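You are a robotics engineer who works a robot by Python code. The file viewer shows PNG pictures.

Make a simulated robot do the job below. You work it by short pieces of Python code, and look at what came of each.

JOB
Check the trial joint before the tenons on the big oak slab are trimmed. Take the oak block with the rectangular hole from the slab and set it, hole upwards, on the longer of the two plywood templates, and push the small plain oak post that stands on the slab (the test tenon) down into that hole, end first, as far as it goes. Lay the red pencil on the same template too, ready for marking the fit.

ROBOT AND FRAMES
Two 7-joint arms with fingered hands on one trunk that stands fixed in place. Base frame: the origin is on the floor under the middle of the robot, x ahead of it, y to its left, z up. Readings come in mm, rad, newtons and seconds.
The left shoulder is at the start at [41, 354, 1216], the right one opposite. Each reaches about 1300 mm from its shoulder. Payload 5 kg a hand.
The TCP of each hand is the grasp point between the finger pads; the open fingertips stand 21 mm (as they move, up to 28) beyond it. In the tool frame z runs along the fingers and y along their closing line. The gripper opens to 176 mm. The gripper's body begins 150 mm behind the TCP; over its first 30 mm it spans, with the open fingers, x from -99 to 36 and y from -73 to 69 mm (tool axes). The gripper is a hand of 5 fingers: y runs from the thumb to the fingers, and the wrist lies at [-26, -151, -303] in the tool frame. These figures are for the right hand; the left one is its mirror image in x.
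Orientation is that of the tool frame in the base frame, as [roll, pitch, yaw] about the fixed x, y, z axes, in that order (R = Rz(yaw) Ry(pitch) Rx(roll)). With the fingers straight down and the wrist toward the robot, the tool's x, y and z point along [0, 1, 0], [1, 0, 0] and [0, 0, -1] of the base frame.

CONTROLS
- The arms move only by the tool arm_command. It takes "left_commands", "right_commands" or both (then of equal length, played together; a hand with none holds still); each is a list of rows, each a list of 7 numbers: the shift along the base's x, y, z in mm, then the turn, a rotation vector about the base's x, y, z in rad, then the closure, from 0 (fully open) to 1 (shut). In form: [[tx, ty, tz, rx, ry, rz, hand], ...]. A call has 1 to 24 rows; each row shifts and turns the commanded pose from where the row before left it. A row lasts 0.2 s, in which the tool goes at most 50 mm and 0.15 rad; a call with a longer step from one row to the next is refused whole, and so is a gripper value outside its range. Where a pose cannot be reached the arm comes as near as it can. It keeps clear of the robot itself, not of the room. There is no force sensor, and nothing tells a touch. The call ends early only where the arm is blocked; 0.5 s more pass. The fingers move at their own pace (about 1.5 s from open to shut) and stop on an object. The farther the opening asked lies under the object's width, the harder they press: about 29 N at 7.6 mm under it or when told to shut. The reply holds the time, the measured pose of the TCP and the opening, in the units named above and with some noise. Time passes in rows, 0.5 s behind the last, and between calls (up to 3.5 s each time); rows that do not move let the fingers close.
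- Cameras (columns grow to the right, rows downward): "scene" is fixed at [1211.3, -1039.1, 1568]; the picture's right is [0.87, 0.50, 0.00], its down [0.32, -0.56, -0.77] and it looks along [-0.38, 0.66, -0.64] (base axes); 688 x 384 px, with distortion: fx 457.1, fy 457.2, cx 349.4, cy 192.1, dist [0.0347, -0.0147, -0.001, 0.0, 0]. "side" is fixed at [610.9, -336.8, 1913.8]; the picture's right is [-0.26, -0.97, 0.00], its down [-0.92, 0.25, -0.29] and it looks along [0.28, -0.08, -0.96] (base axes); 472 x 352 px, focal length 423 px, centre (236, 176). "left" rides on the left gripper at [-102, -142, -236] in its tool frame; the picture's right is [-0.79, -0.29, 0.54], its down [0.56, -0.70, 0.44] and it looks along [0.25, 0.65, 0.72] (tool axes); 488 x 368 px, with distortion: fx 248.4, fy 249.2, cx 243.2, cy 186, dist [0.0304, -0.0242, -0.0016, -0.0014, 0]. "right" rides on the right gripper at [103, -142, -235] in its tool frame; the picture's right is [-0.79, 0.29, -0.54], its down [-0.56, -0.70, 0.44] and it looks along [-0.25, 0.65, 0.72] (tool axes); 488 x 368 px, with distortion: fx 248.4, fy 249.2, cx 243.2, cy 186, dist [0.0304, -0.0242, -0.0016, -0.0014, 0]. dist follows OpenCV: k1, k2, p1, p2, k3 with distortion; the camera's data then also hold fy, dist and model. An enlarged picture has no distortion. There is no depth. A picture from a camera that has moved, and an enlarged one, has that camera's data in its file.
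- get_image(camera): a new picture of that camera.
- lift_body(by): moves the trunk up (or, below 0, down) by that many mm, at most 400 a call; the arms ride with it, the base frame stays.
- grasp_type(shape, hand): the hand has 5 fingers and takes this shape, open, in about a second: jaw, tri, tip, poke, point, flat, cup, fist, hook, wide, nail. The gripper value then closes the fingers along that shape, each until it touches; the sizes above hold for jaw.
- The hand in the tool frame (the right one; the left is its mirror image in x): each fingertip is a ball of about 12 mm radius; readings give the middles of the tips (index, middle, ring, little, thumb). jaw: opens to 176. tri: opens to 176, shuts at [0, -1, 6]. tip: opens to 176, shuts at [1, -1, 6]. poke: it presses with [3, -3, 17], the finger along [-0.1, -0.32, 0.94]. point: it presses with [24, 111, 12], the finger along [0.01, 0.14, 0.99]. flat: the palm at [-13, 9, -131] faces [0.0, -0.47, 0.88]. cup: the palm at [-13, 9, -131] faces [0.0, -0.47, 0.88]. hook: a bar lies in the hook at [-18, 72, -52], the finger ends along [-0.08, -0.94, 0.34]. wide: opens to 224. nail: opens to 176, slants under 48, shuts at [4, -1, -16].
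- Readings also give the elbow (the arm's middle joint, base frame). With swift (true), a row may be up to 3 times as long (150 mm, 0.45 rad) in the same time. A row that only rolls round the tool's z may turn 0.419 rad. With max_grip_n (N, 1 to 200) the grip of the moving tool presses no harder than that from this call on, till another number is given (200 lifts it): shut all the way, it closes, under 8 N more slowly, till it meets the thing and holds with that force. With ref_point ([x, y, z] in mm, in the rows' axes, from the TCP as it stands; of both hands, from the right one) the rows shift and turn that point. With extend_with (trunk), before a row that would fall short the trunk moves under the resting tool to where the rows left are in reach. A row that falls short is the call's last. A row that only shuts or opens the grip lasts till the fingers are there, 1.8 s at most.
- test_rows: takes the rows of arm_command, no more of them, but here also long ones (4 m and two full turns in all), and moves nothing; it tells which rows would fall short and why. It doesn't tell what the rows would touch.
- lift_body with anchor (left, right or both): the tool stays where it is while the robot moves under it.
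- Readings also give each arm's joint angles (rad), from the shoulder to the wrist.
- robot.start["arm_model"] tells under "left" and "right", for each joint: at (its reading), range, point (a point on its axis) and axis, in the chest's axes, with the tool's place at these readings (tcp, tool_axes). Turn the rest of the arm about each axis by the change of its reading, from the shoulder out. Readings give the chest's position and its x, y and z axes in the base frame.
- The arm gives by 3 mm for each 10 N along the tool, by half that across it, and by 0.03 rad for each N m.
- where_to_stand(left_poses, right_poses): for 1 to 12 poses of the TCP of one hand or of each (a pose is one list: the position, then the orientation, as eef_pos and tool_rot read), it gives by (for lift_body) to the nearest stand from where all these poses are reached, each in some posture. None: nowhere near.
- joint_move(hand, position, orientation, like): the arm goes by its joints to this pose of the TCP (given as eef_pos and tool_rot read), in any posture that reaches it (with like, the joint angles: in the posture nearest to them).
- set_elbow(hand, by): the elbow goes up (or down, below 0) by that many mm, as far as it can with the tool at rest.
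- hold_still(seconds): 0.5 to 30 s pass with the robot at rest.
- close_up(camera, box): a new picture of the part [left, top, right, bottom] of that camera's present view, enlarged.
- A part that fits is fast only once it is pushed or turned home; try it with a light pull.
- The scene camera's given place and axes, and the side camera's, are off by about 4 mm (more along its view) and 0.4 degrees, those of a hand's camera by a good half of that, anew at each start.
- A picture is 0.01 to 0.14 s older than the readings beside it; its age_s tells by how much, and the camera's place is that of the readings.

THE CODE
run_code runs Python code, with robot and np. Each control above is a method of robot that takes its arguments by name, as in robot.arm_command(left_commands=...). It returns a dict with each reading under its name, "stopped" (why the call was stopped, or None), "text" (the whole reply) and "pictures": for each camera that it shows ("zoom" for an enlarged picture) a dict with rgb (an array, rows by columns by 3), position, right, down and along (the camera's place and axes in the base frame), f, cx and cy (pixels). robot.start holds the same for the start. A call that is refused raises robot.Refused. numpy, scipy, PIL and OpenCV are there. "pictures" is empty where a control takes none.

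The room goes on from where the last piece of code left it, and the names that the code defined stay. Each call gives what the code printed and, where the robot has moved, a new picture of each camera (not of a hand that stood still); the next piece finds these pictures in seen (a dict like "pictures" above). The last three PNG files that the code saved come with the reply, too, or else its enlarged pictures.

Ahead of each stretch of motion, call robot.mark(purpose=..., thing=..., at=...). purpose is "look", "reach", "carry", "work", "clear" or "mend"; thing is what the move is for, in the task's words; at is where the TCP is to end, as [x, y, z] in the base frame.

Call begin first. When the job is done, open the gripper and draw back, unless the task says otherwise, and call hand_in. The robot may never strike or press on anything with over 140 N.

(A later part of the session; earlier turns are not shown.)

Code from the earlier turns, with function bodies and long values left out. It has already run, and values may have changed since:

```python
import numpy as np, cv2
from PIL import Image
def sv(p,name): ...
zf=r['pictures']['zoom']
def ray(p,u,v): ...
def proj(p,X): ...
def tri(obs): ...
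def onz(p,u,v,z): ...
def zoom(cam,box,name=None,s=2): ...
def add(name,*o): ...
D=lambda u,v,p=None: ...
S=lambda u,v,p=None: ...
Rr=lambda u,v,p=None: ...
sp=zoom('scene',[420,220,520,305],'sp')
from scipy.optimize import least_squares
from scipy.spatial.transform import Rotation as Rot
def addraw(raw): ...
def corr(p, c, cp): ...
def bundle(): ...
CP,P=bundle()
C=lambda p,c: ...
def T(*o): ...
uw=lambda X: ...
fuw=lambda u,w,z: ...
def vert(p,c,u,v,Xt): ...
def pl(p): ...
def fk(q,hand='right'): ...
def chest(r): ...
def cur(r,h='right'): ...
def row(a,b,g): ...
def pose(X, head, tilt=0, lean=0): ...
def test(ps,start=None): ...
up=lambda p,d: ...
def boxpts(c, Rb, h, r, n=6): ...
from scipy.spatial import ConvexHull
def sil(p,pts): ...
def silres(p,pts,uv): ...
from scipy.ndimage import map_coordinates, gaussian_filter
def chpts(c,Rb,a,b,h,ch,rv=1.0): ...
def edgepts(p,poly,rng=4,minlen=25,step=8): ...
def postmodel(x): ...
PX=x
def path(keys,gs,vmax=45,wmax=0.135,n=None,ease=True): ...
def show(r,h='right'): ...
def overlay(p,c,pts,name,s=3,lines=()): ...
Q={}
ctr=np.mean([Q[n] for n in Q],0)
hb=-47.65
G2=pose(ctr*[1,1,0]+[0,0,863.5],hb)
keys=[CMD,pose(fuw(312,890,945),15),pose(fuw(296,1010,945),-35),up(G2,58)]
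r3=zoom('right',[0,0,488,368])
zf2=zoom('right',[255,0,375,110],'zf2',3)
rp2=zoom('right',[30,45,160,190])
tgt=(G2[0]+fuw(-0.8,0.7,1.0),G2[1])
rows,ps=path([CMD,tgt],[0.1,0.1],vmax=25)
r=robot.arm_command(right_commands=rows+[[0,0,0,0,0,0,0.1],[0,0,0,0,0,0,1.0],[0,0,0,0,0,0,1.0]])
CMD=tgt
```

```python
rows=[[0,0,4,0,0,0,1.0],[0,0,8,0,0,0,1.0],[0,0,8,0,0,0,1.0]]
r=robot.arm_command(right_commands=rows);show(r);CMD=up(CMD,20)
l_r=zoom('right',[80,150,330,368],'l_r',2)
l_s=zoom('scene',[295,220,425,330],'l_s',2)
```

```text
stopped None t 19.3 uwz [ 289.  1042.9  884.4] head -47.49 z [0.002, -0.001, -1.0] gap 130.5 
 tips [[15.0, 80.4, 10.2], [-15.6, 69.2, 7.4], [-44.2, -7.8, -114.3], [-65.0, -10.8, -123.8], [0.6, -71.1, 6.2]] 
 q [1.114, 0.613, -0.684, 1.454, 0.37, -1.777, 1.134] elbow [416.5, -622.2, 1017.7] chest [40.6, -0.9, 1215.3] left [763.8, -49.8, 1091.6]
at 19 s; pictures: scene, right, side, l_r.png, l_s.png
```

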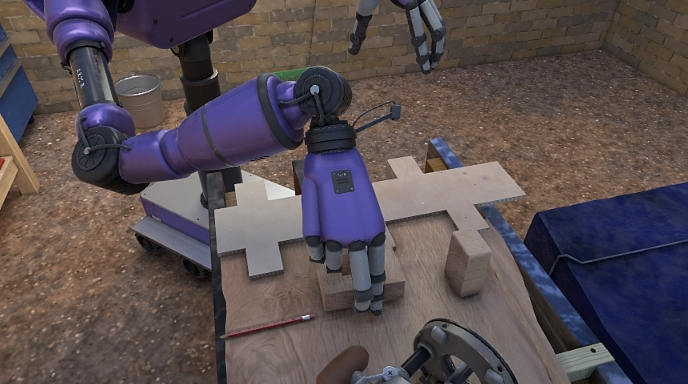

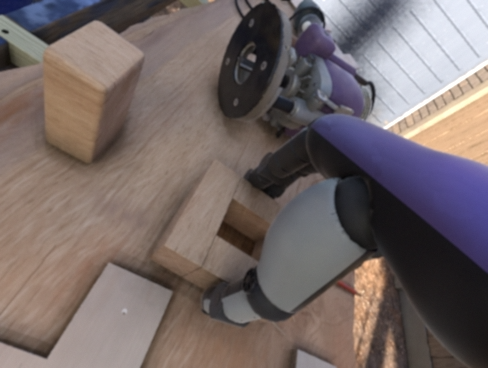

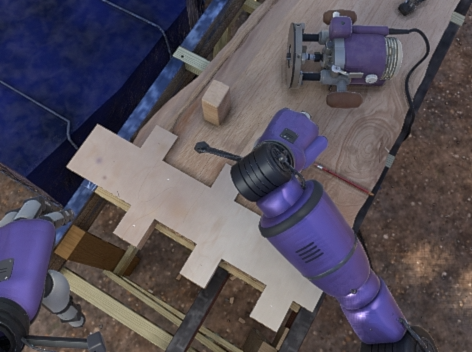

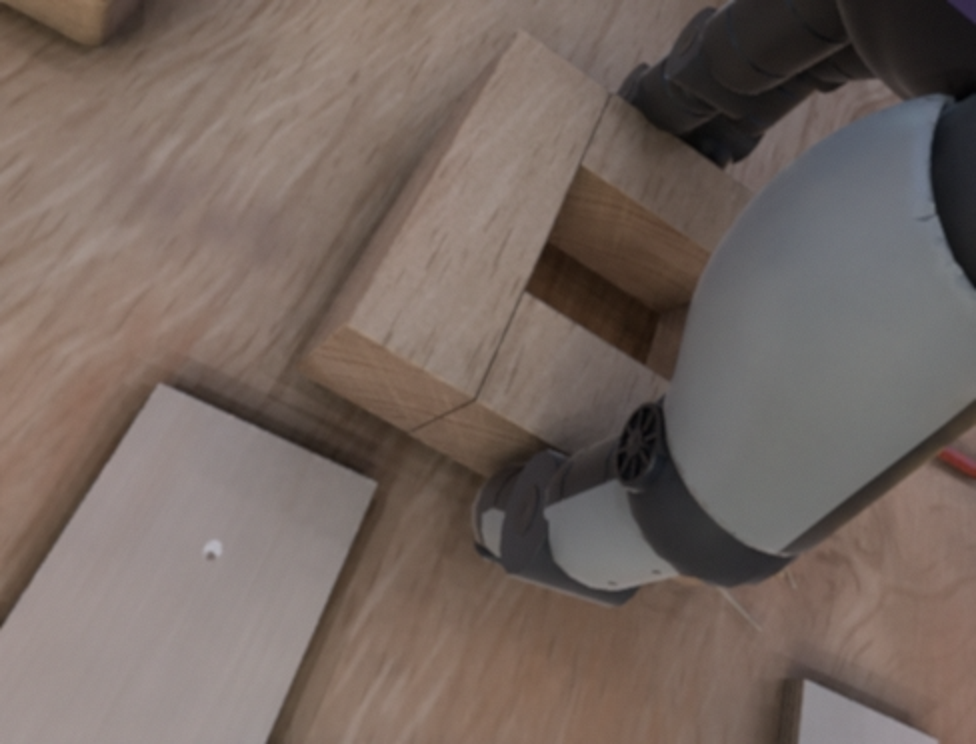

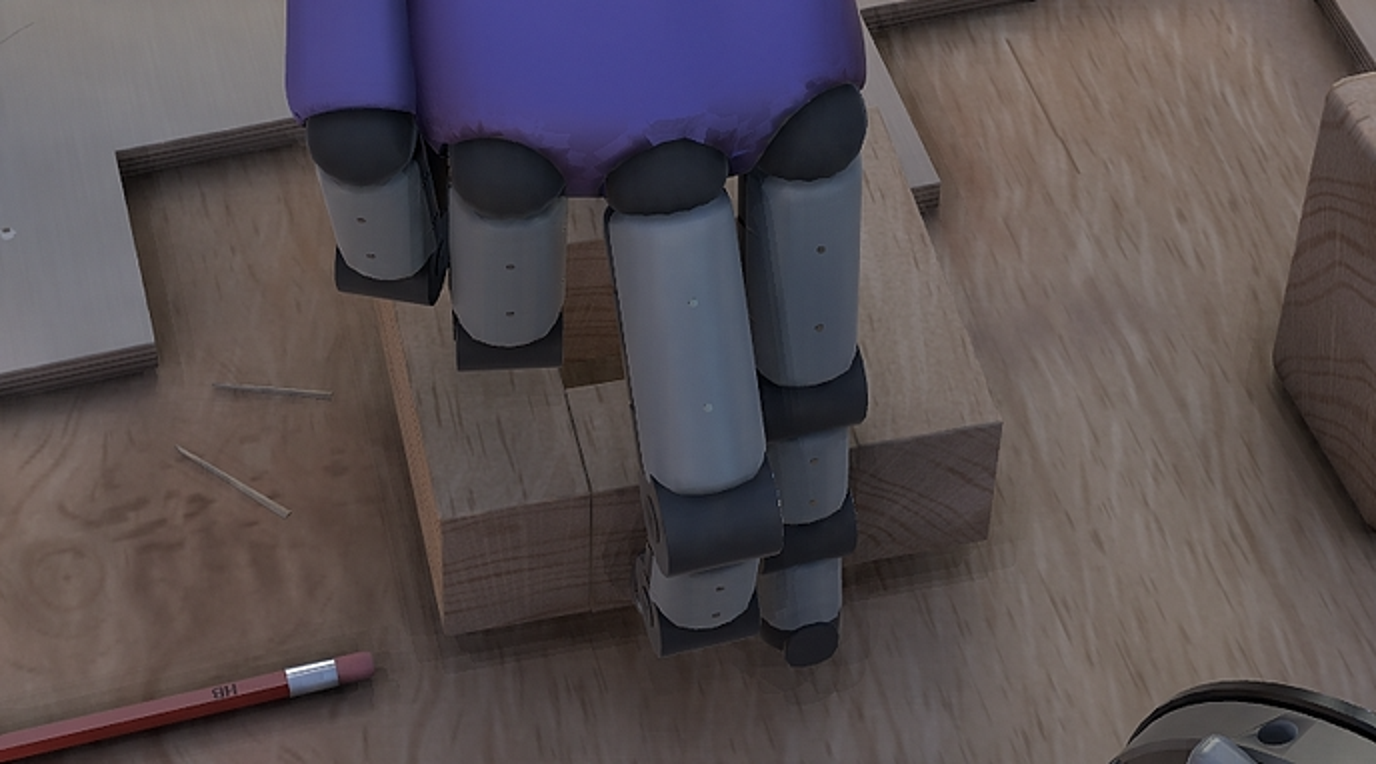

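```python
B1=pose(fuw(322,821.6,876.3),-45.0)
robot.mark(purpose='carry',thing='oak block with the rectangular hole',at=B1[0].tolist())
keys=[CMD,pose(fuw(292,1025,893),-47.3),pose(fuw(318,845,892),-45.2),up(B1,7)]
rows,ps=path(keys,[1]*4,vmax=27);rows+=[[0,0,-4,0,0,0,1.],[0,0,-3,0,0,0,1.]];print(np.array(rows))
t=robot.test_rows(right_commands=rows)['text'];print(t)
if t.startswith('every row'):
    r=robot.arm_command(right_commands=rows);show(r);CMD=B1
    p_r=zoom('right',[80,150,330,368],'p_r',2)
    p_s=zoom('scene',[280,150,410,260],'p_s',2)
```

```text
[[ -4.7   6.6   4.9   0.    0.    0.    1. ]
 [-11.1  15.3   3.6   0.    0.    0.    1. ]
 [-14.4  19.4  -0.    0.    0.    0.    1. ]
 [-14.9  19.9  -0.    0.    0.    0.    1. ]
 [-15.3  20.2  -0.1   0.    0.    0.    1. ]
 [-15.4  20.3  -0.1   0.    0.    0.    1. ]
 [-15.3  20.2  -0.2   0.    0.    0.    1. ]
 [-14.9  20.   -0.2   0.    0.    0.    1. ]
 [-14.3  19.6  -0.4   0.    0.    0.    1. ]
 [ -9.2  13.   -5.6   0.    0.    0.    1. ]
 [ -3.7   5.3  -3.    0.    0.    0.    1. ]
 [  0.    0.   -4.    0.    0.    0.    1. ]
 [  0.    0.   -3.    0.    0.    0.    1. ]]
every row is in reach
right fingertips at the last pose, as now bent (base frame): [[877.0, -399.0, 865.0], [847.0, -412.0, 869.0], [772.0, -378.0, 990.0], [756.0, -392.0, 1000.0], [759.0, -302.0, 870.0]]
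stopped None t 22.1 uwz [322.8 820.7 876.2] head -45.14 z [-0.002, -0.003, -1.0] gap 130.5 
 tips [[13.7, 80.7, 10.7], [-15.6, 69.2, 7.4], [-44.7, -7.2, -113.7], [-65.0, -10.8, -123.8], [0.3, -70.1, 6.2]] 
 q [1.133, 0.616, -0.937, 1.864, 0.511, -2.032, 1.524] elbow [420.3, -619.0, 1021.7] chest [38.5, 0.4, 1217.2] left [763.8, -49.8, 1091.3]
at 22 s; pictures: scene, right, side, p_r.png, p_s.png
```

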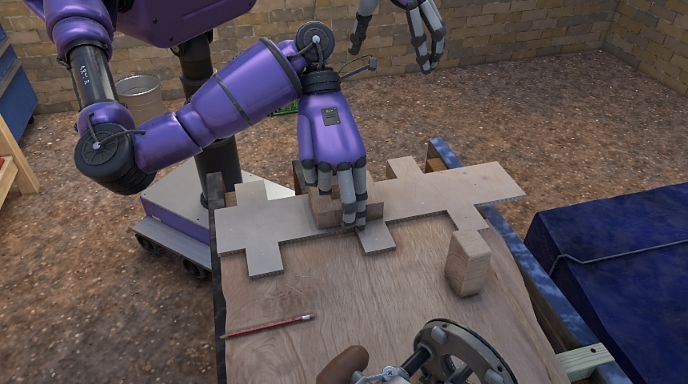

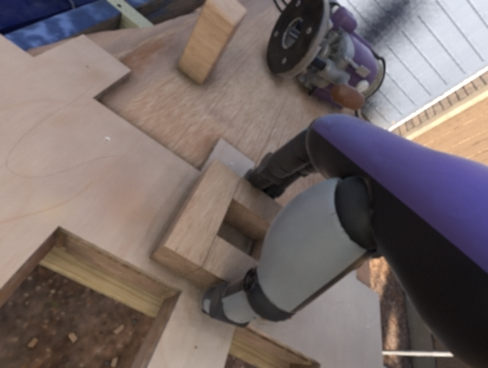

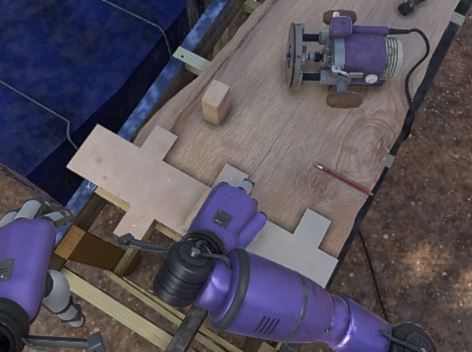

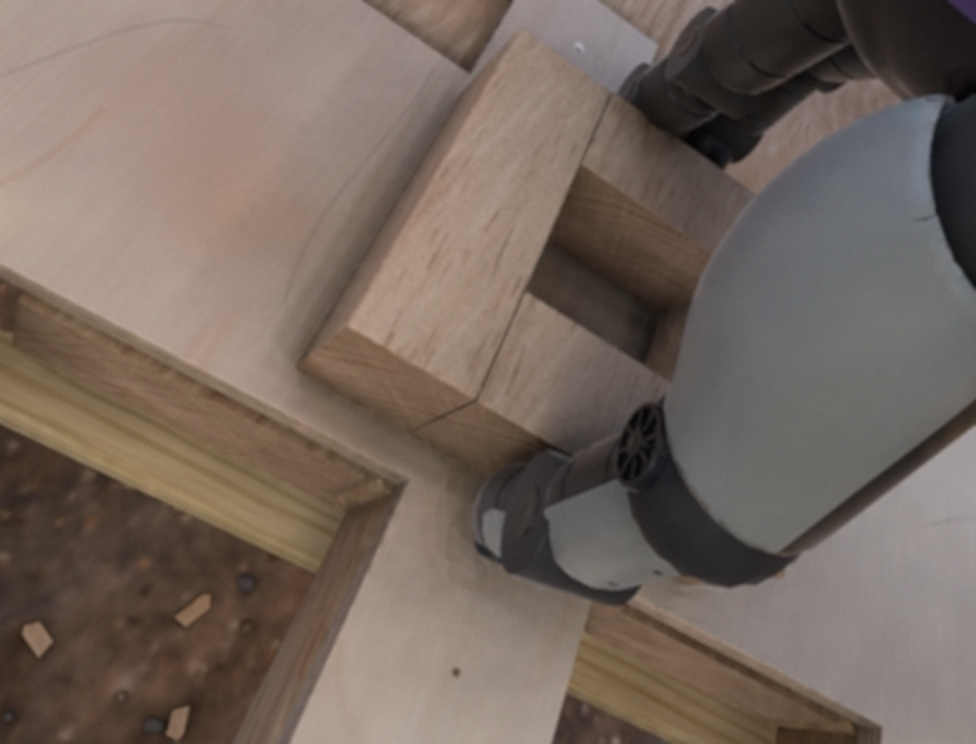

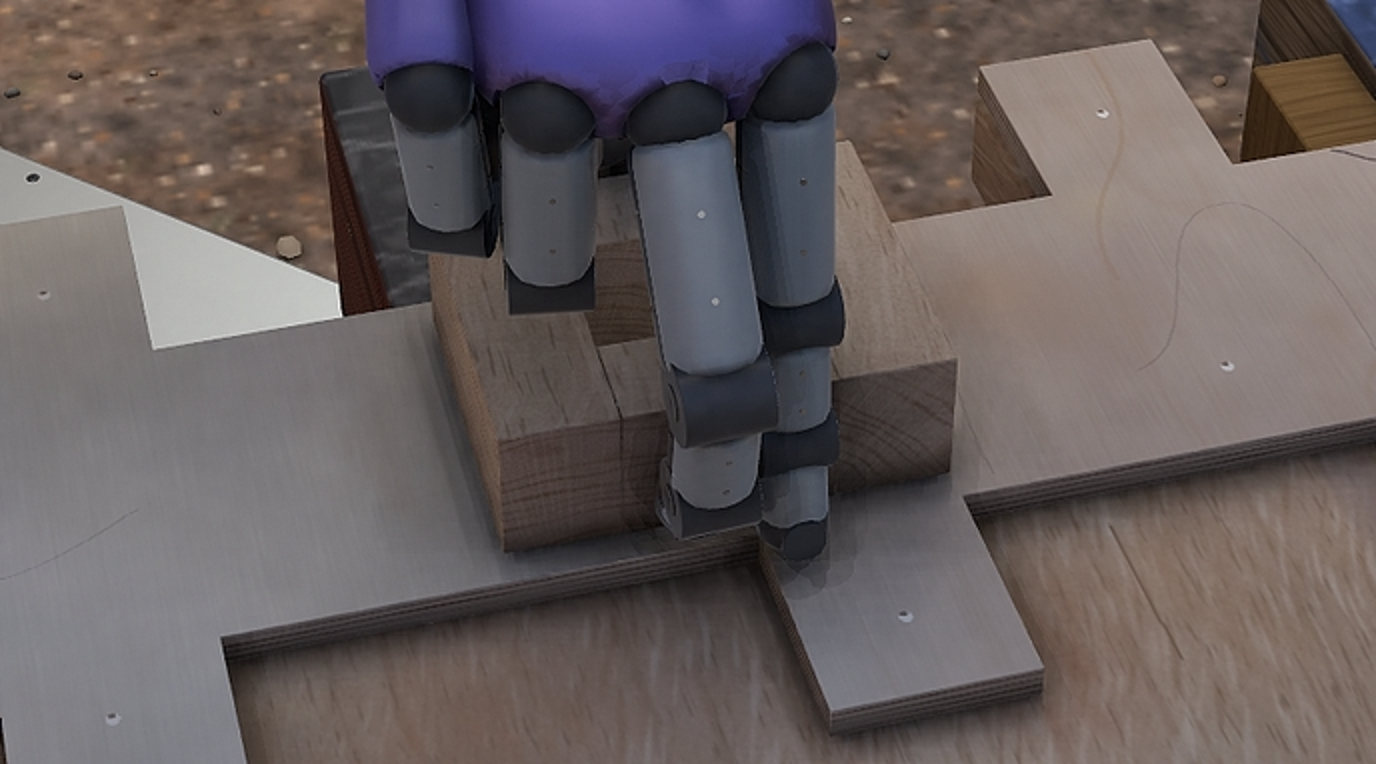

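```python
hp=-45+1.55
G3=pose(fuw(492.9-1.3,1088.2,924),hp,0,10)
keys=[CMD,pose(fuw(322,823,915),-45),pose(fuw(335,860,955),-45,0,1),pose(fuw(450,1030,1005),-44,0,8),up(G3,68)]
rows,ps=path(keys,[.08,.08,.08,.3,.35],vmax=45);print(np.array(rows))
t=robot.test_rows(right_commands=rows+[[0,0,-68,0,0,0,.35]])['text'];print(t)
```

```text
[[  0.2  -0.2  16.3   0.    0.    0.    0.1]
 [  3.1  -2.2  31.1   0.   -0.   -0.    0.1]
 [ 29.7 -14.4  29.4   0.   -0.    0.    0.1]
 [ 33.   -9.5  15.9   0.   -0.    0.    0.1]
 [ 38.1  -8.1  13.8   0.   -0.    0.    0.1]
 [ 41.3  -7.3  11.1   0.   -0.    0.    0.2]
 [ 42.5  -6.9   7.6   0.   -0.    0.    0.2]
 [ 41.7  -6.8   3.4   0.   -0.    0.    0.3]
 [ 40.1  -6.9  -3.2   0.   -0.    0.    0.3]
 [ 27.4  -4.5  -6.5   0.   -0.    0.    0.3]
 [ 11.3  -1.8  -3.2   0.   -0.    0.    0.3]]
every row is in reach
right fingertips at the last pose, as now bent (base frame): [[1187.0, -465.0, 915.0], [1158.0, -478.0, 914.0], [1069.0, -462.0, 1028.0], [1051.0, -477.0, 1034.0], [1066.0, -372.0, 918.0]]
at 22 s; pictures: scene, side
```

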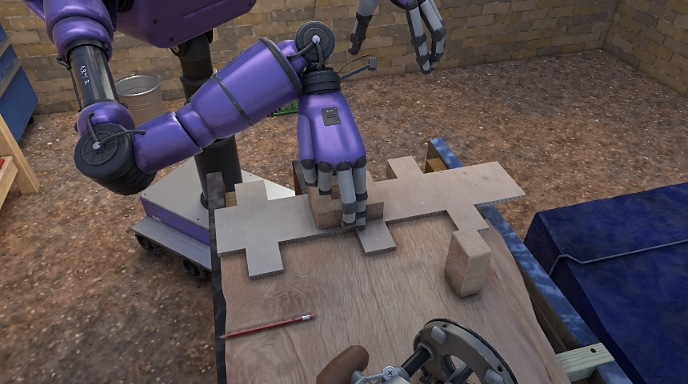

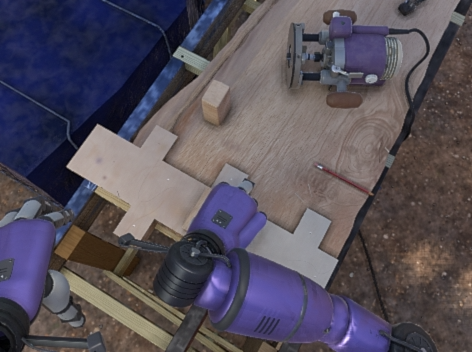

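```python
robot.mark(purpose='clear',thing='oak block with the rectangular hole',at=CMD[0].tolist())
r=robot.arm_command(right_commands=[[0,0,0,0,0,0,0.08]]);show(r)
if r['right_finger_gap']>150:
    robot.mark(purpose='reach',thing='small plain oak post (test tenon)',at=G3[0].tolist())
    r=robot.arm_command(right_commands=rows);show(r);CMD=ps[-1];print(uw(CMD[0]))
    h_r=zoom('right',[120,130,330,330])
    overlay(h_r,'right',[],'o1',2,lines=[postmodel(PX)[ConvexHull(proj(C(h_r,'right'),postmodel(PX))).vertices]])
    k_s=zoom('scene',[295,160,405,245],'k_s',2)
    k_d=zoom('side',[165,170,265,260],'k_d',2)
```

```text
stopped None t 23.6 uwz [322.8 820.2 875. ] head -45.14 z [-0.002, -0.001, -1.0] gap 167.3 
 tips [[15.1, 96.2, 7.0], [-14.2, 93.9, 6.9], [-44.1, -12.8, -98.1], [-63.9, -15.3, -108.9], [-0.2, -94.8, 5.7]] 
 q [1.131, 0.616, -0.939, 1.864, 0.51, -2.03, 1.524] elbow [421.9, -619.0, 1021.3] chest [38.3, 0.6, 1217.2] left [763.6, -49.7, 1091.6]
stopped None t 26.3 uwz [ 492.1 1088.   992.7] head -43.21 z [0.166, -0.015, -0.986] gap 116.3 
 tips [[15.2, 74.7, 7.7], [-15.3, 68.2, 7.7], [-43.8, -12.1, -98.5], [-64.0, -14.3, -108.9], [0.3, -68.1, 4.7]] 
 q [1.56, 0.4, -1.082, 0.878, 0.679, -1.431, 1.176] elbow [514.0, -520.2, 1185.6] chest [38.6, -0.6, 1215.6] left [763.6, -49.7, 1091.7]
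[ 491.6 1088.2  992. ]
at 26 s; pictures: scene, right, side, o1.png, k_s.png, k_d.png
```

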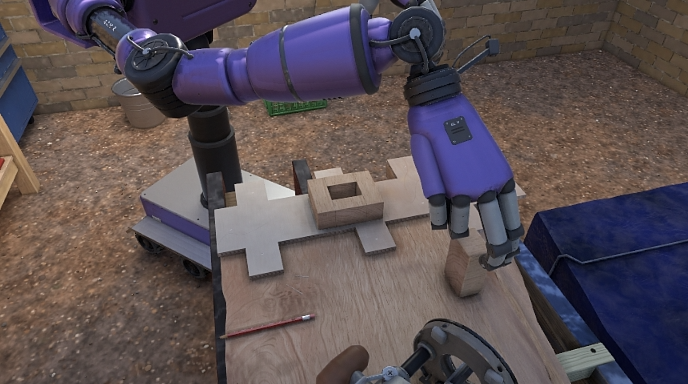

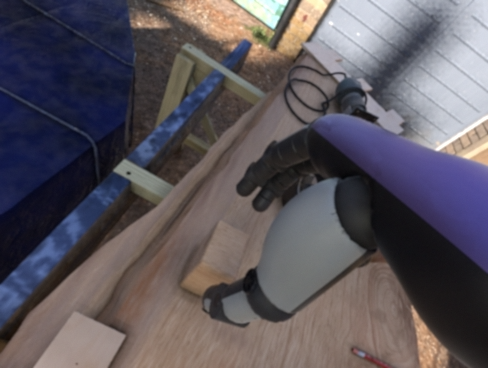

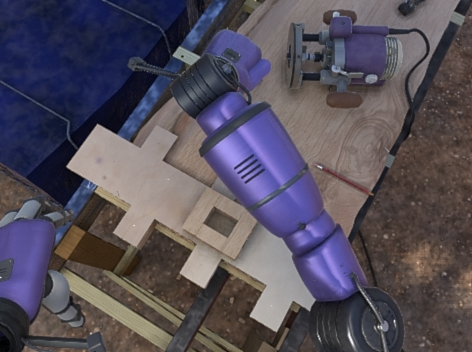

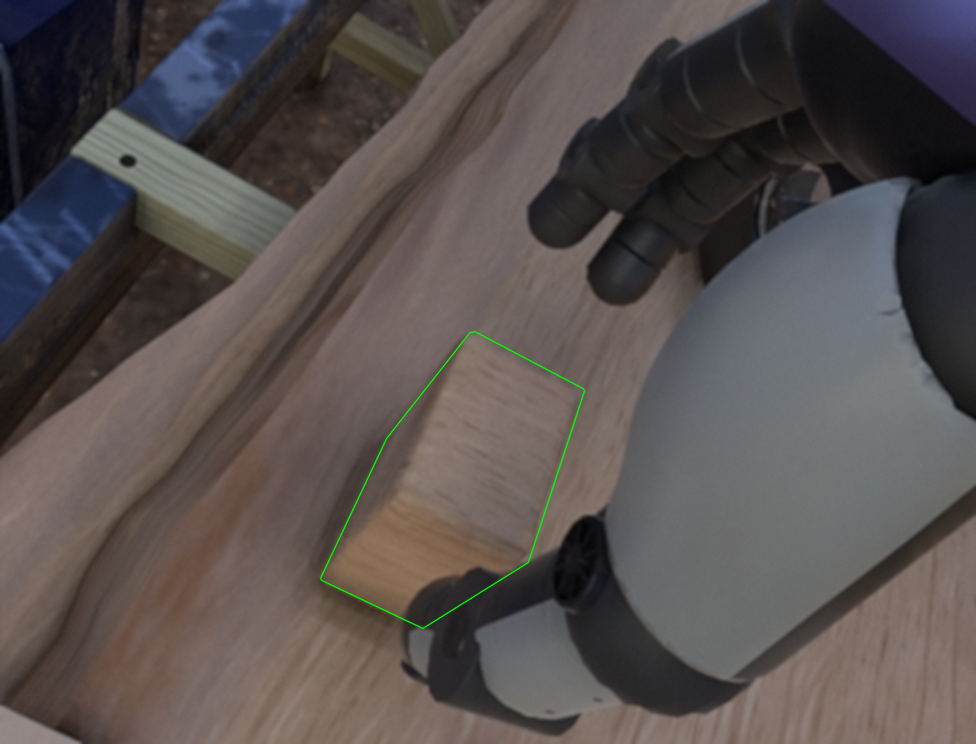

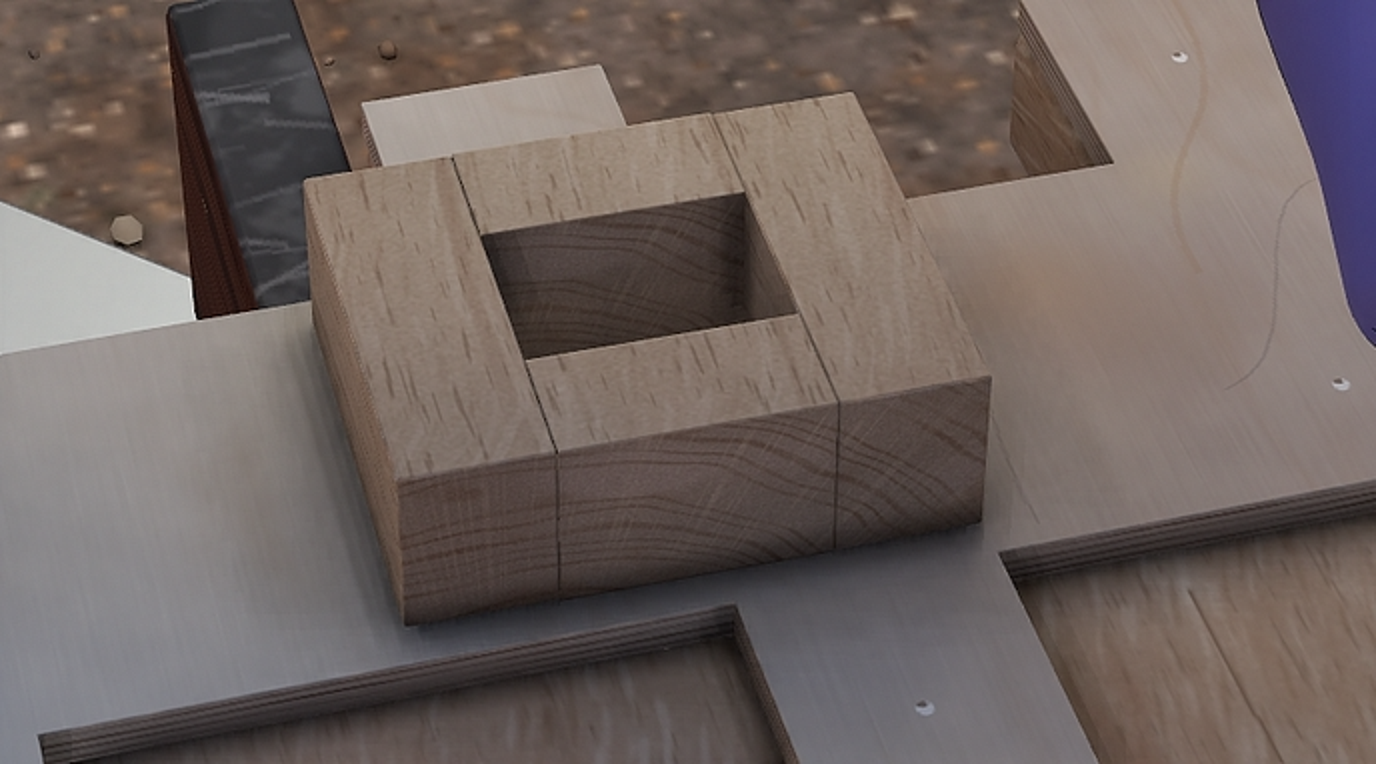

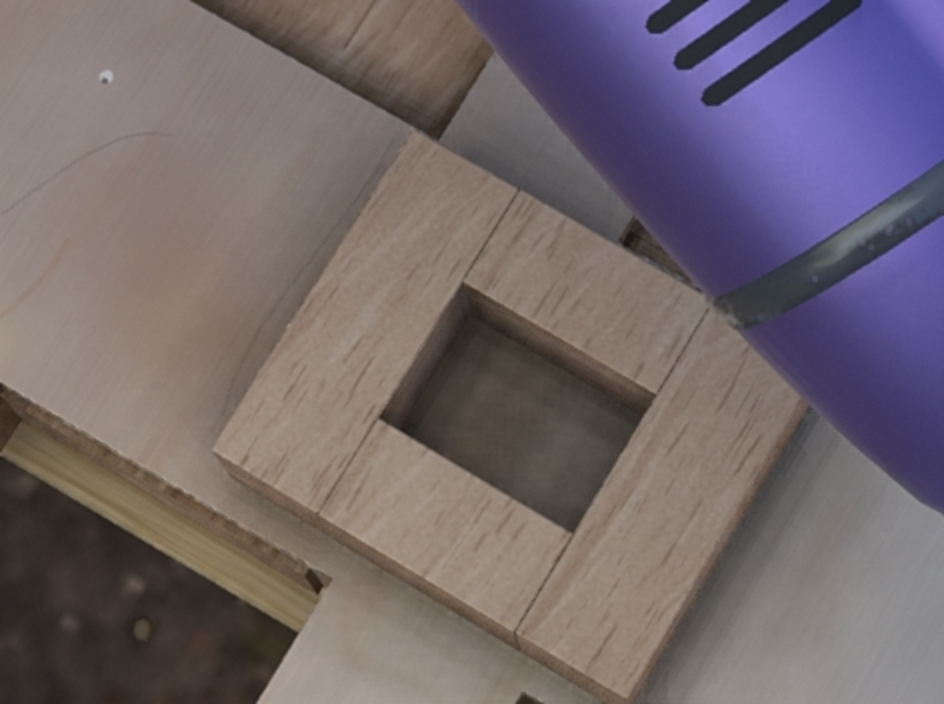

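```python
print(PX)
H={}
for n,(a,b) in {'A':((215,449),(853,91)),'B':((629,699),(304,180)),'D':((413,131),(991,376)),'a':((379,418),(744,192)),'b':((573,534),(480,235)),'c':((657,395),(526,360)),'d':((464,283),(798,313))}.items():
    X,e=T(('side',k_d,2,*a),('scene',k_s,2,*b));H[n]=X;print(n,uw(X),e)
hc=np.mean([H[n] for n in 'abcd'],0);print('hole',uw(hc))
for a,b in ['BA','ba','cd','bc','AD','ad']:
    d=H[b]-H[a];print(a,b,np.linalg.norm(d).round(1),np.degrees(np.arctan2(d[1],d[0])).round(2))
def drawsil(items,name,pts,s=2,w=300,h=330):
    ims=[]
    for c,p in items:
        im=cv2.resize(p['rgb'],None,fx=s,fy=s,interpolation=cv2.INTER_CUBIC).copy()
        pol=sil(C(p,c),pts)[0]
        cv2.polylines(im,[np.round((pol*s-.5)*16).astype(np.int32)],True,(0,255,0),1,cv2.LINE_AA,4)
        m=((pol.max(0)+pol.min(0))/2*s).astype(int);im=np.pad(im,((h,h),(w,w),(0,0)))
        ims.append(im[m[1]:m[1]+2*h,m[0]:m[0]+2*w])
    Image.fromarray(np.hstack(ims)).save(name+'.png')
drawsil([('right',rp2),('right',h_r),('scene',sp)],'o2',postmodel([492.9,1088.2,1.55,47.5,67,120,5]))
```

```text
[ 492.7 1088.1    1.6   47.4   66.5  122.     4.9]
A [395.3 763.  900.8] [0.5 0.5]
B [246.6 761.6 900.1] [0.3 0.3]
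D [395.2 880.8 899.6] [0. 0.]
a [356.1 796.6 900.6] [0.1 0.1]
b [286.1 795.9 900.5] [0.1 0.1]
c [285.8 846.2 900.4] [0.2 0.2]
d [355.7 846.5 900.5] [0.1 0.1]
hole [320.9 821.3 900.5]
B A 148.6 44.45
b a 70.0 44.42
c d 69.9 44.75
b c 50.3 -45.35
A D 117.8 -45.03
a d 49.9 -45.45
at 26 s; pictures: o2.png
```

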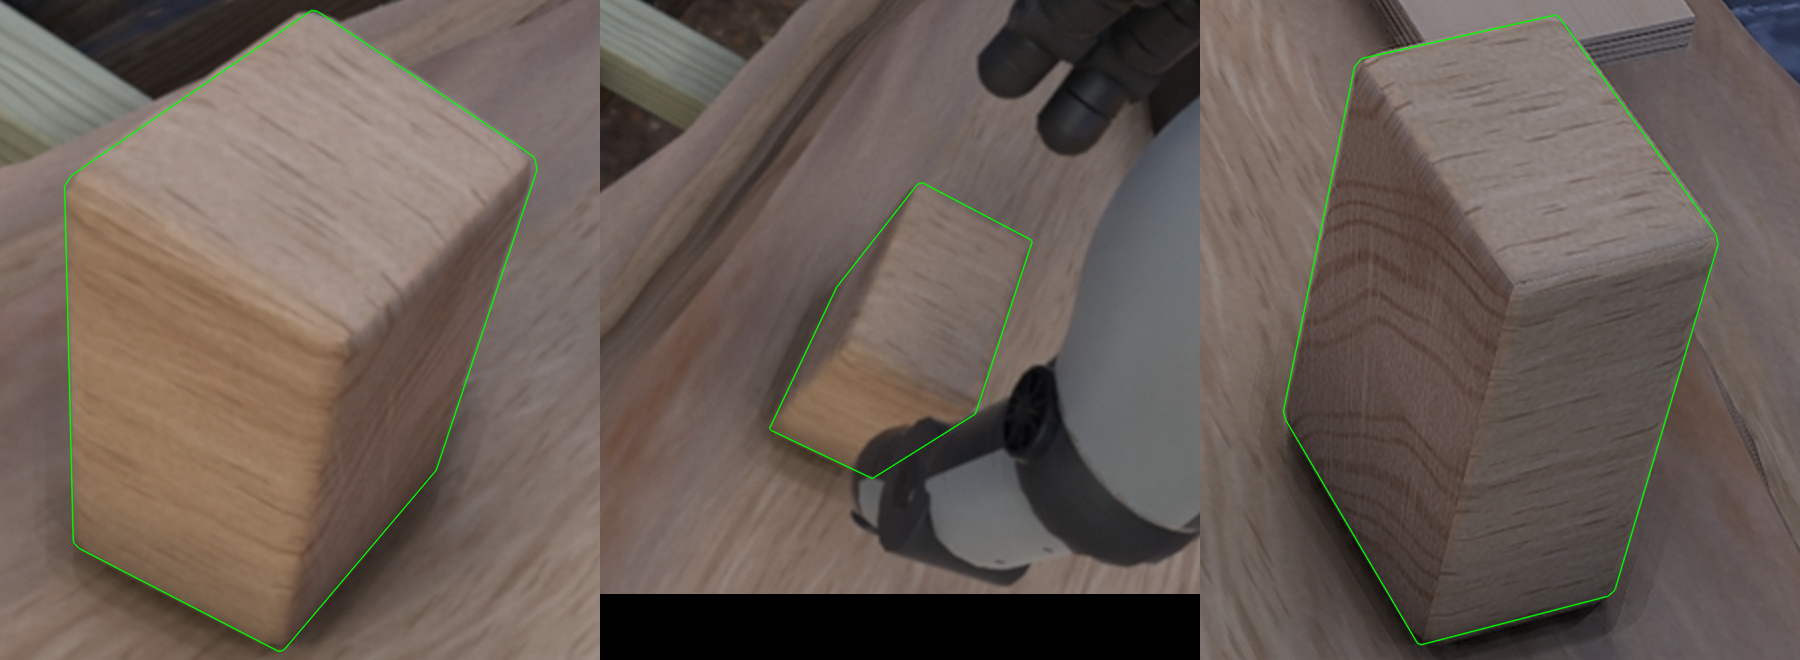

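```python
rows,ps=path([CMD,G3],[.35,.35],vmax=28)
r=robot.arm_command(right_commands=rows+[[0,0,0,0,0,0,.35],[0,0,0,0,0,0,1.0],[0,0,0,0,0,0,1.0]]);show(r);CMD=G3;rG=r
g_r=zoom('right',[120,130,330,330],'g_r',2)
g_s=zoom('scene',[420,215,530,310],'g_s',2)
```

```text
stopped None t 30.4 uwz [ 492.2 1086.9  923.1] head -43.4 z [0.172, -0.006, -0.985] gap 62.2 
 tips [[15.6, 41.5, 6.4], [-15.8, 41.6, 5.7], [-42.5, -11.1, -108.1], [-62.7, -11.8, -118.3], [0.3, -47.5, 5.8]] 
 q [1.482, 0.415, -1.101, 0.908, 0.653, -1.367, 1.229] elbow [510.6, -522.9, 1151.0] chest [39.0, -1.2, 1217.1] left [763.6, -49.7, 1091.7]
at 30 s; pictures: scene, right, side, g_r.png, g_s.png
```

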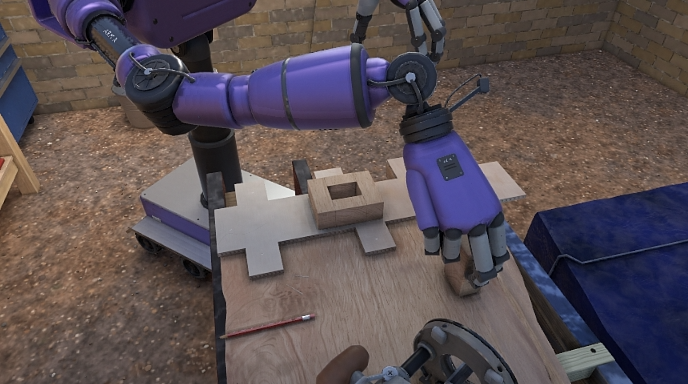

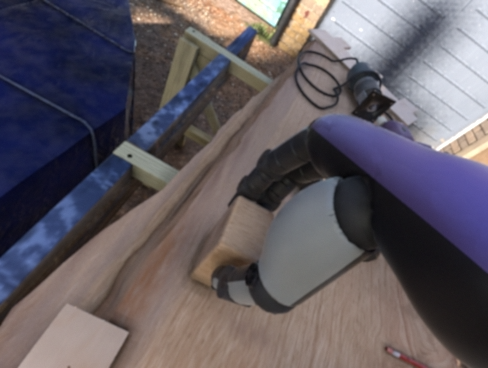

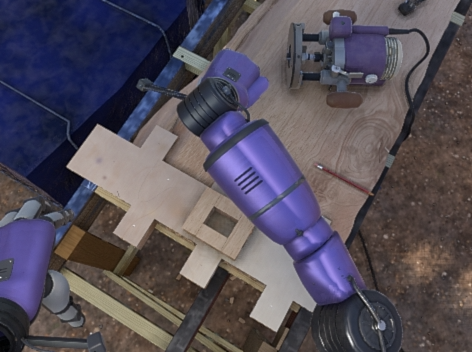

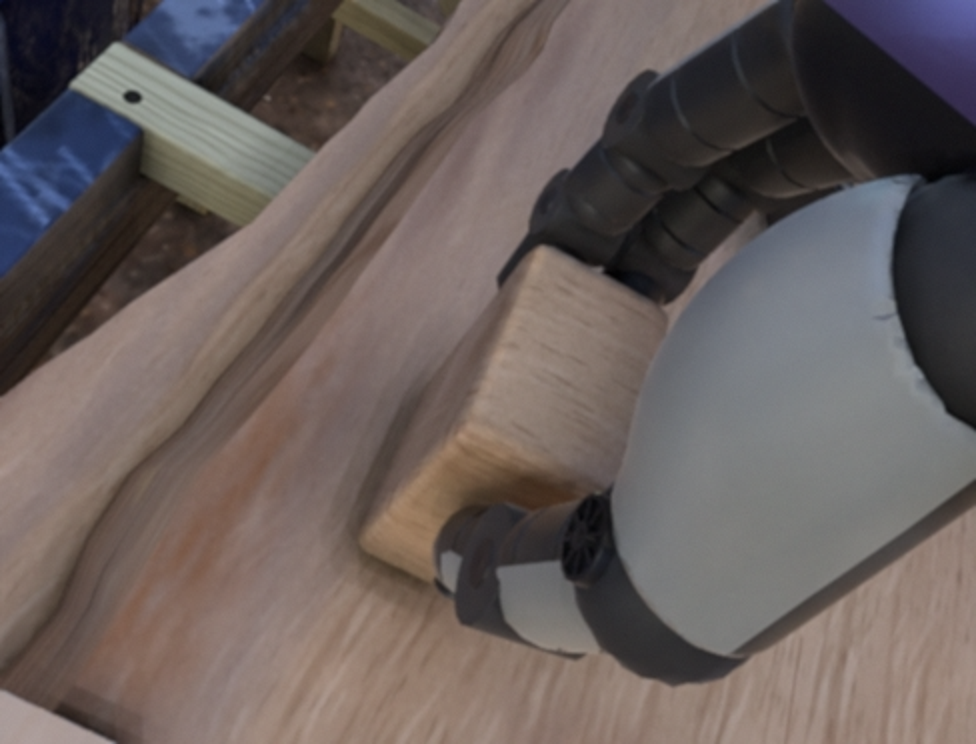

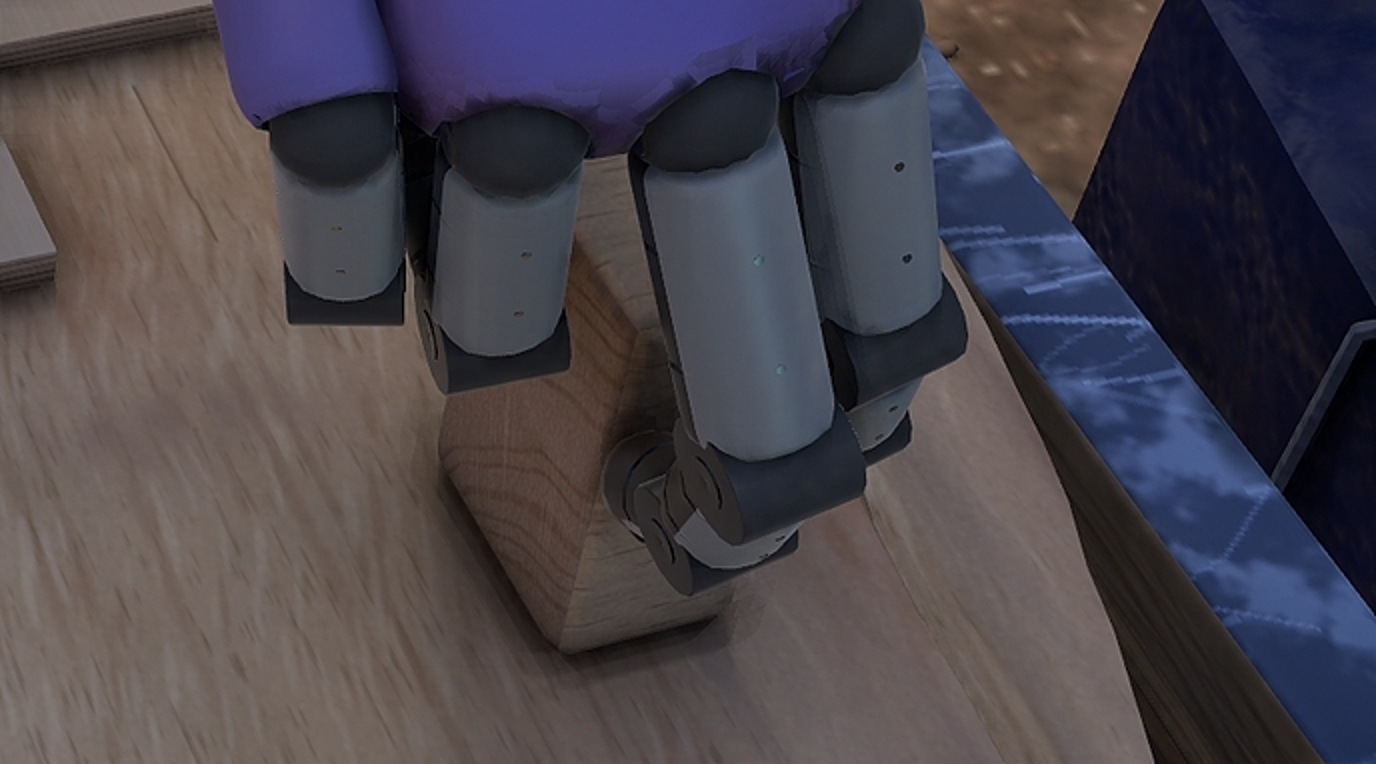

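```python
I1=pose(hc*[1,1,0]+[0,0,936],44.6,0,10)
robot.mark(purpose='carry',thing='small plain oak post (test tenon)',at=I1[0].tolist())
rows=[[0,0,6,0,0,0,1.0],[0,0,14,0,0,0,1.0],[0,0,14,0,0,0,1.0],[0,0,6,0,0,0,1.0]]
r=robot.arm_command(right_commands=rows);show(r);CMD=up(CMD,40);rL=r
l_r=zoom('right',[160,170,290,310],'l_r',2)
l_s=zoom('scene',[425,205,525,300],'l_s',2)
l_l=zoom('left',[345,0,425,80],'l_l',2)
```

```text
stopped None t 31.6 uwz [ 493.1 1086.9  964.4] head -43.42 z [0.172, -0.004, -0.985] gap 62.2 
 tips [[15.6, 41.5, 6.4], [-15.8, 41.6, 5.7], [-43.2, -7.8, -113.6], [-64.8, -10.0, -124.2], [0.3, -47.5, 5.8]] 
 q [1.518, 0.412, -1.08, 0.906, 0.656, -1.408, 1.204] elbow [508.6, -525.6, 1168.4] chest [39.2, -1.4, 1217.0] left [763.8, -49.9, 1091.4]
at 32 s; pictures: scene, right, side, l_r.png, l_s.png, l_l.png
```

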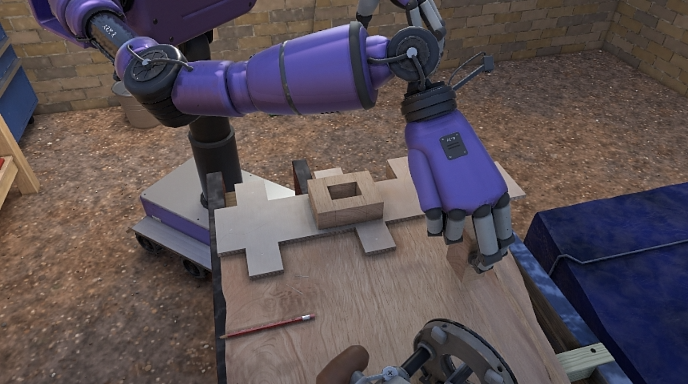

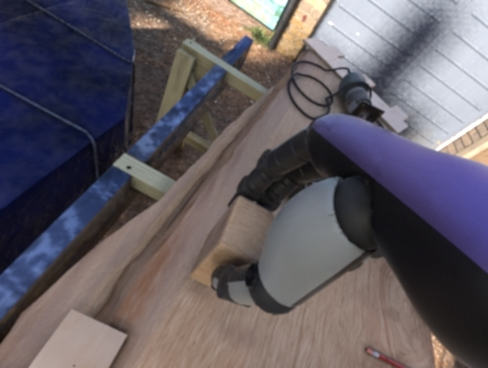

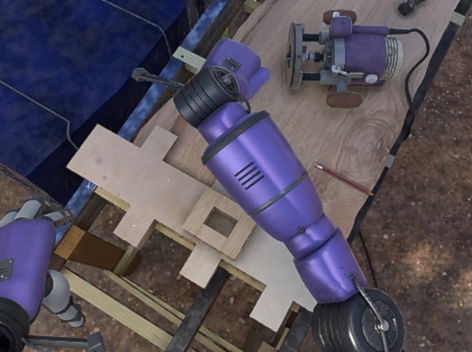

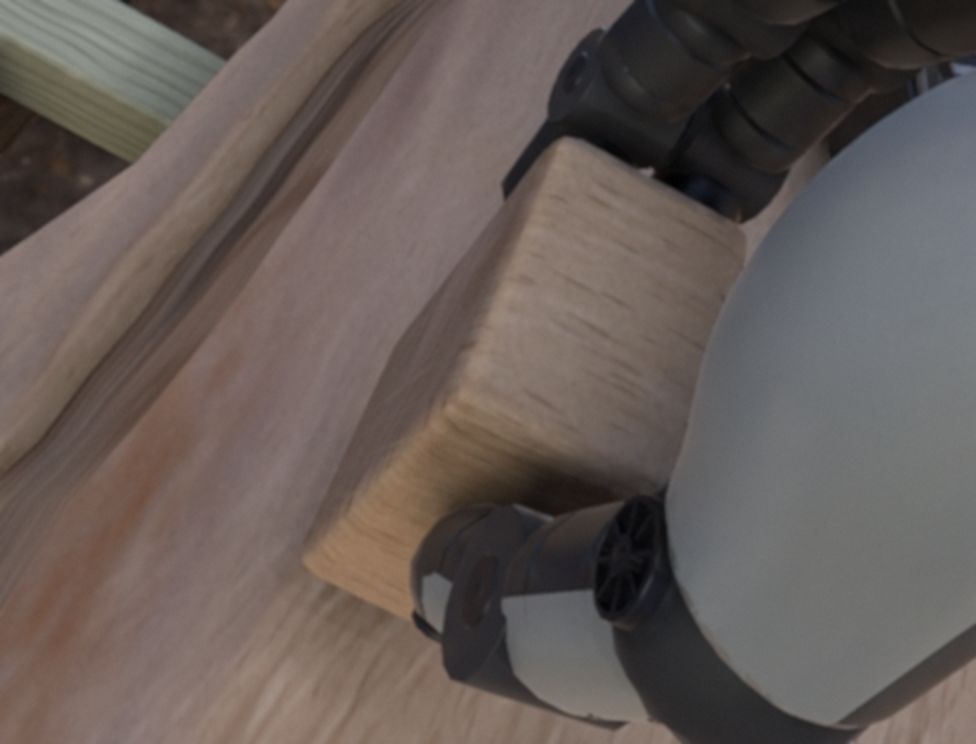

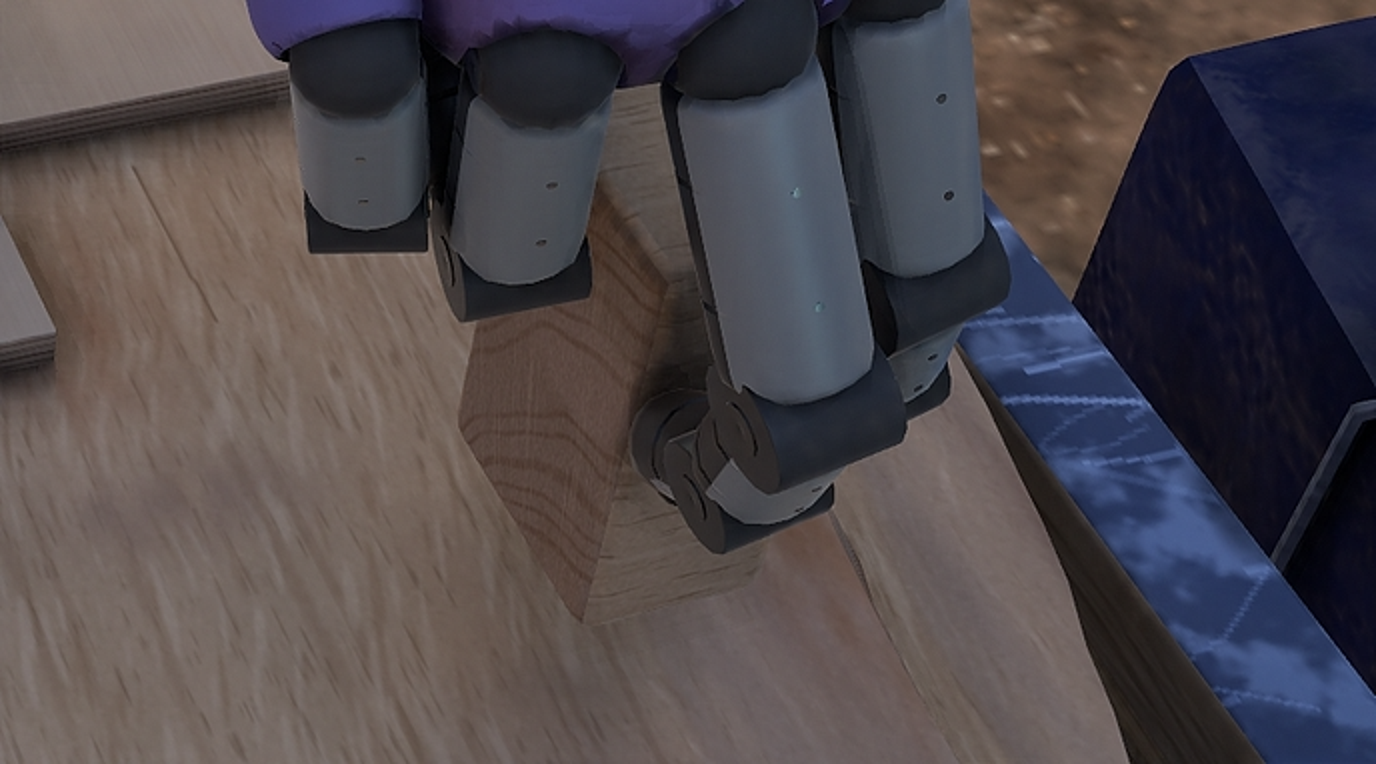

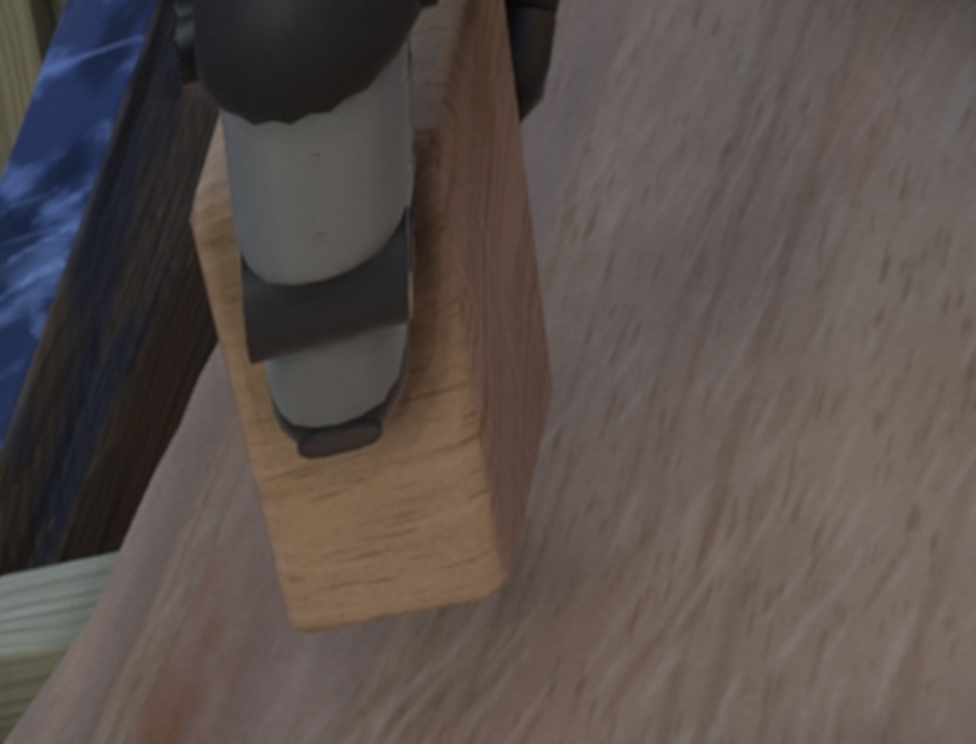

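```python
DIM=(47.6,66.8,120.5,5)
def pm(c,Rb): return chpts(c,Rb,*DIM,0.6)
def segpts(p,a,b,rng=3,step=6,s=2):
    a=np.array(a)/s;b=np.array(b)/s;im=gaussian_filter(p['rgb'].astype(float),(0.7,0.7,0))
    L=np.linalg.norm(b-a);t=(b-a)/L;n=np.array([t[1],-t[0]]);out=[]
    for k in np.linspace(0,L,max(2,int(L/step))):
        ds=np.arange(-rng,rng+.01,.25);al=np.arange(-4,4.1,1)
        pts=a+t*(k+al[:,None,None])+n*ds[None,:,None]-.5
        pr=np.stack([map_coordinates(im[...,j],[pts[...,1],pts[...,0]],order=1,mode='nearest').mean(0) for j in range(3)],1)
        g=np.linalg.norm(np.gradient(pr,axis=0),axis=1)*4;j=g.argmax()
        if 0<j<len(ds)-1 and g[j]>2: out.append(a+t*k+n*ds[j])
    return out
def fitpost(vs,c0_,R0_,sig=0.4):
    E=[np.array(sum([segpts(p,*sg) for sg in segs],[])) for c,p,segs in vs]
    qs=[C(p,c) for c,p,_ in vs]
    k=[q['f']/np.linalg.norm(q['position']-c0_) for q in qs]
    def f(y):
        pts=pm(c0_+y[:3],Rot.from_rotvec(y[3:6]*.01).as_matrix()@R0_)
        return np.concatenate([silres(q,pts,e-y[6+2*i:8+2*i]*k[i])/0.7 for i,(q,e) in enumerate(zip(qs,E))]+[y[6:]/sig*2])
    s=least_squares(f,np.zeros(6+2*len(vs)),loss='soft_l1')
    c=c0_+s.x[:3];R=Rot.from_rotvec(s.x[3:6]*.01).as_matrix()@R0_
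    print('centre',uw(c),'bottom',uw(c-R[:,2]*DIM[2]/2),'axis uw deg',np.degrees(uw(R[:,2])[:2]).round(2).tolist(),'long-side head',np.degrees(np.arctan2(R[1,1],R[0,1])).round(2),'shifts',s.x[6:],'med',np.median(abs(s.fun)).round(2),[len(e) for e in E])
    return c,R
vs=[('right',l_r,[((490,220),(420,312)),((380,383),(318,522)),((335,585),(400,615)),((590,144),(635,168)),((670,186),(725,216))]),
('scene',l_s,[((470,345),(462,395)),((478,462),(565,605)),((620,619),(715,600))]),
('left',l_l,[((200,260),(283,590)),((330,626),(470,601)),((520,530),(545,430)),((545,330),(524,150)),((518,105),(508,20))])]
pc,pR=fitpost(vs,fuw(493,1085,939),Rot.from_euler('z',46.5,degrees=True).as_matrix())
drawsil([(c,p) for c,p,_ in vs],'o2',pm(pc,pR))
X,R=cur(rL);pin=R.T@(pc-X);Rin=R.T@pR;print(pin,np.round(Rin,3).tolist())
```

```text
centre [ 493.3 1085.8  937.8] bottom [ 492.9 1084.7  877.5] axis uw deg [0.39, 1.01] long-side head 136.28 shifts [-2.   0.4  0.2  0.1  0.3 -0.2] med 0.66 [35, 23, 68]
[-4.3 -1.1 26.3] [[0.984, 0.008, 0.178], [0.005, -1.0, 0.018], [0.178, -0.017, -0.984]]
at 32 s; pictures: o2.png
```

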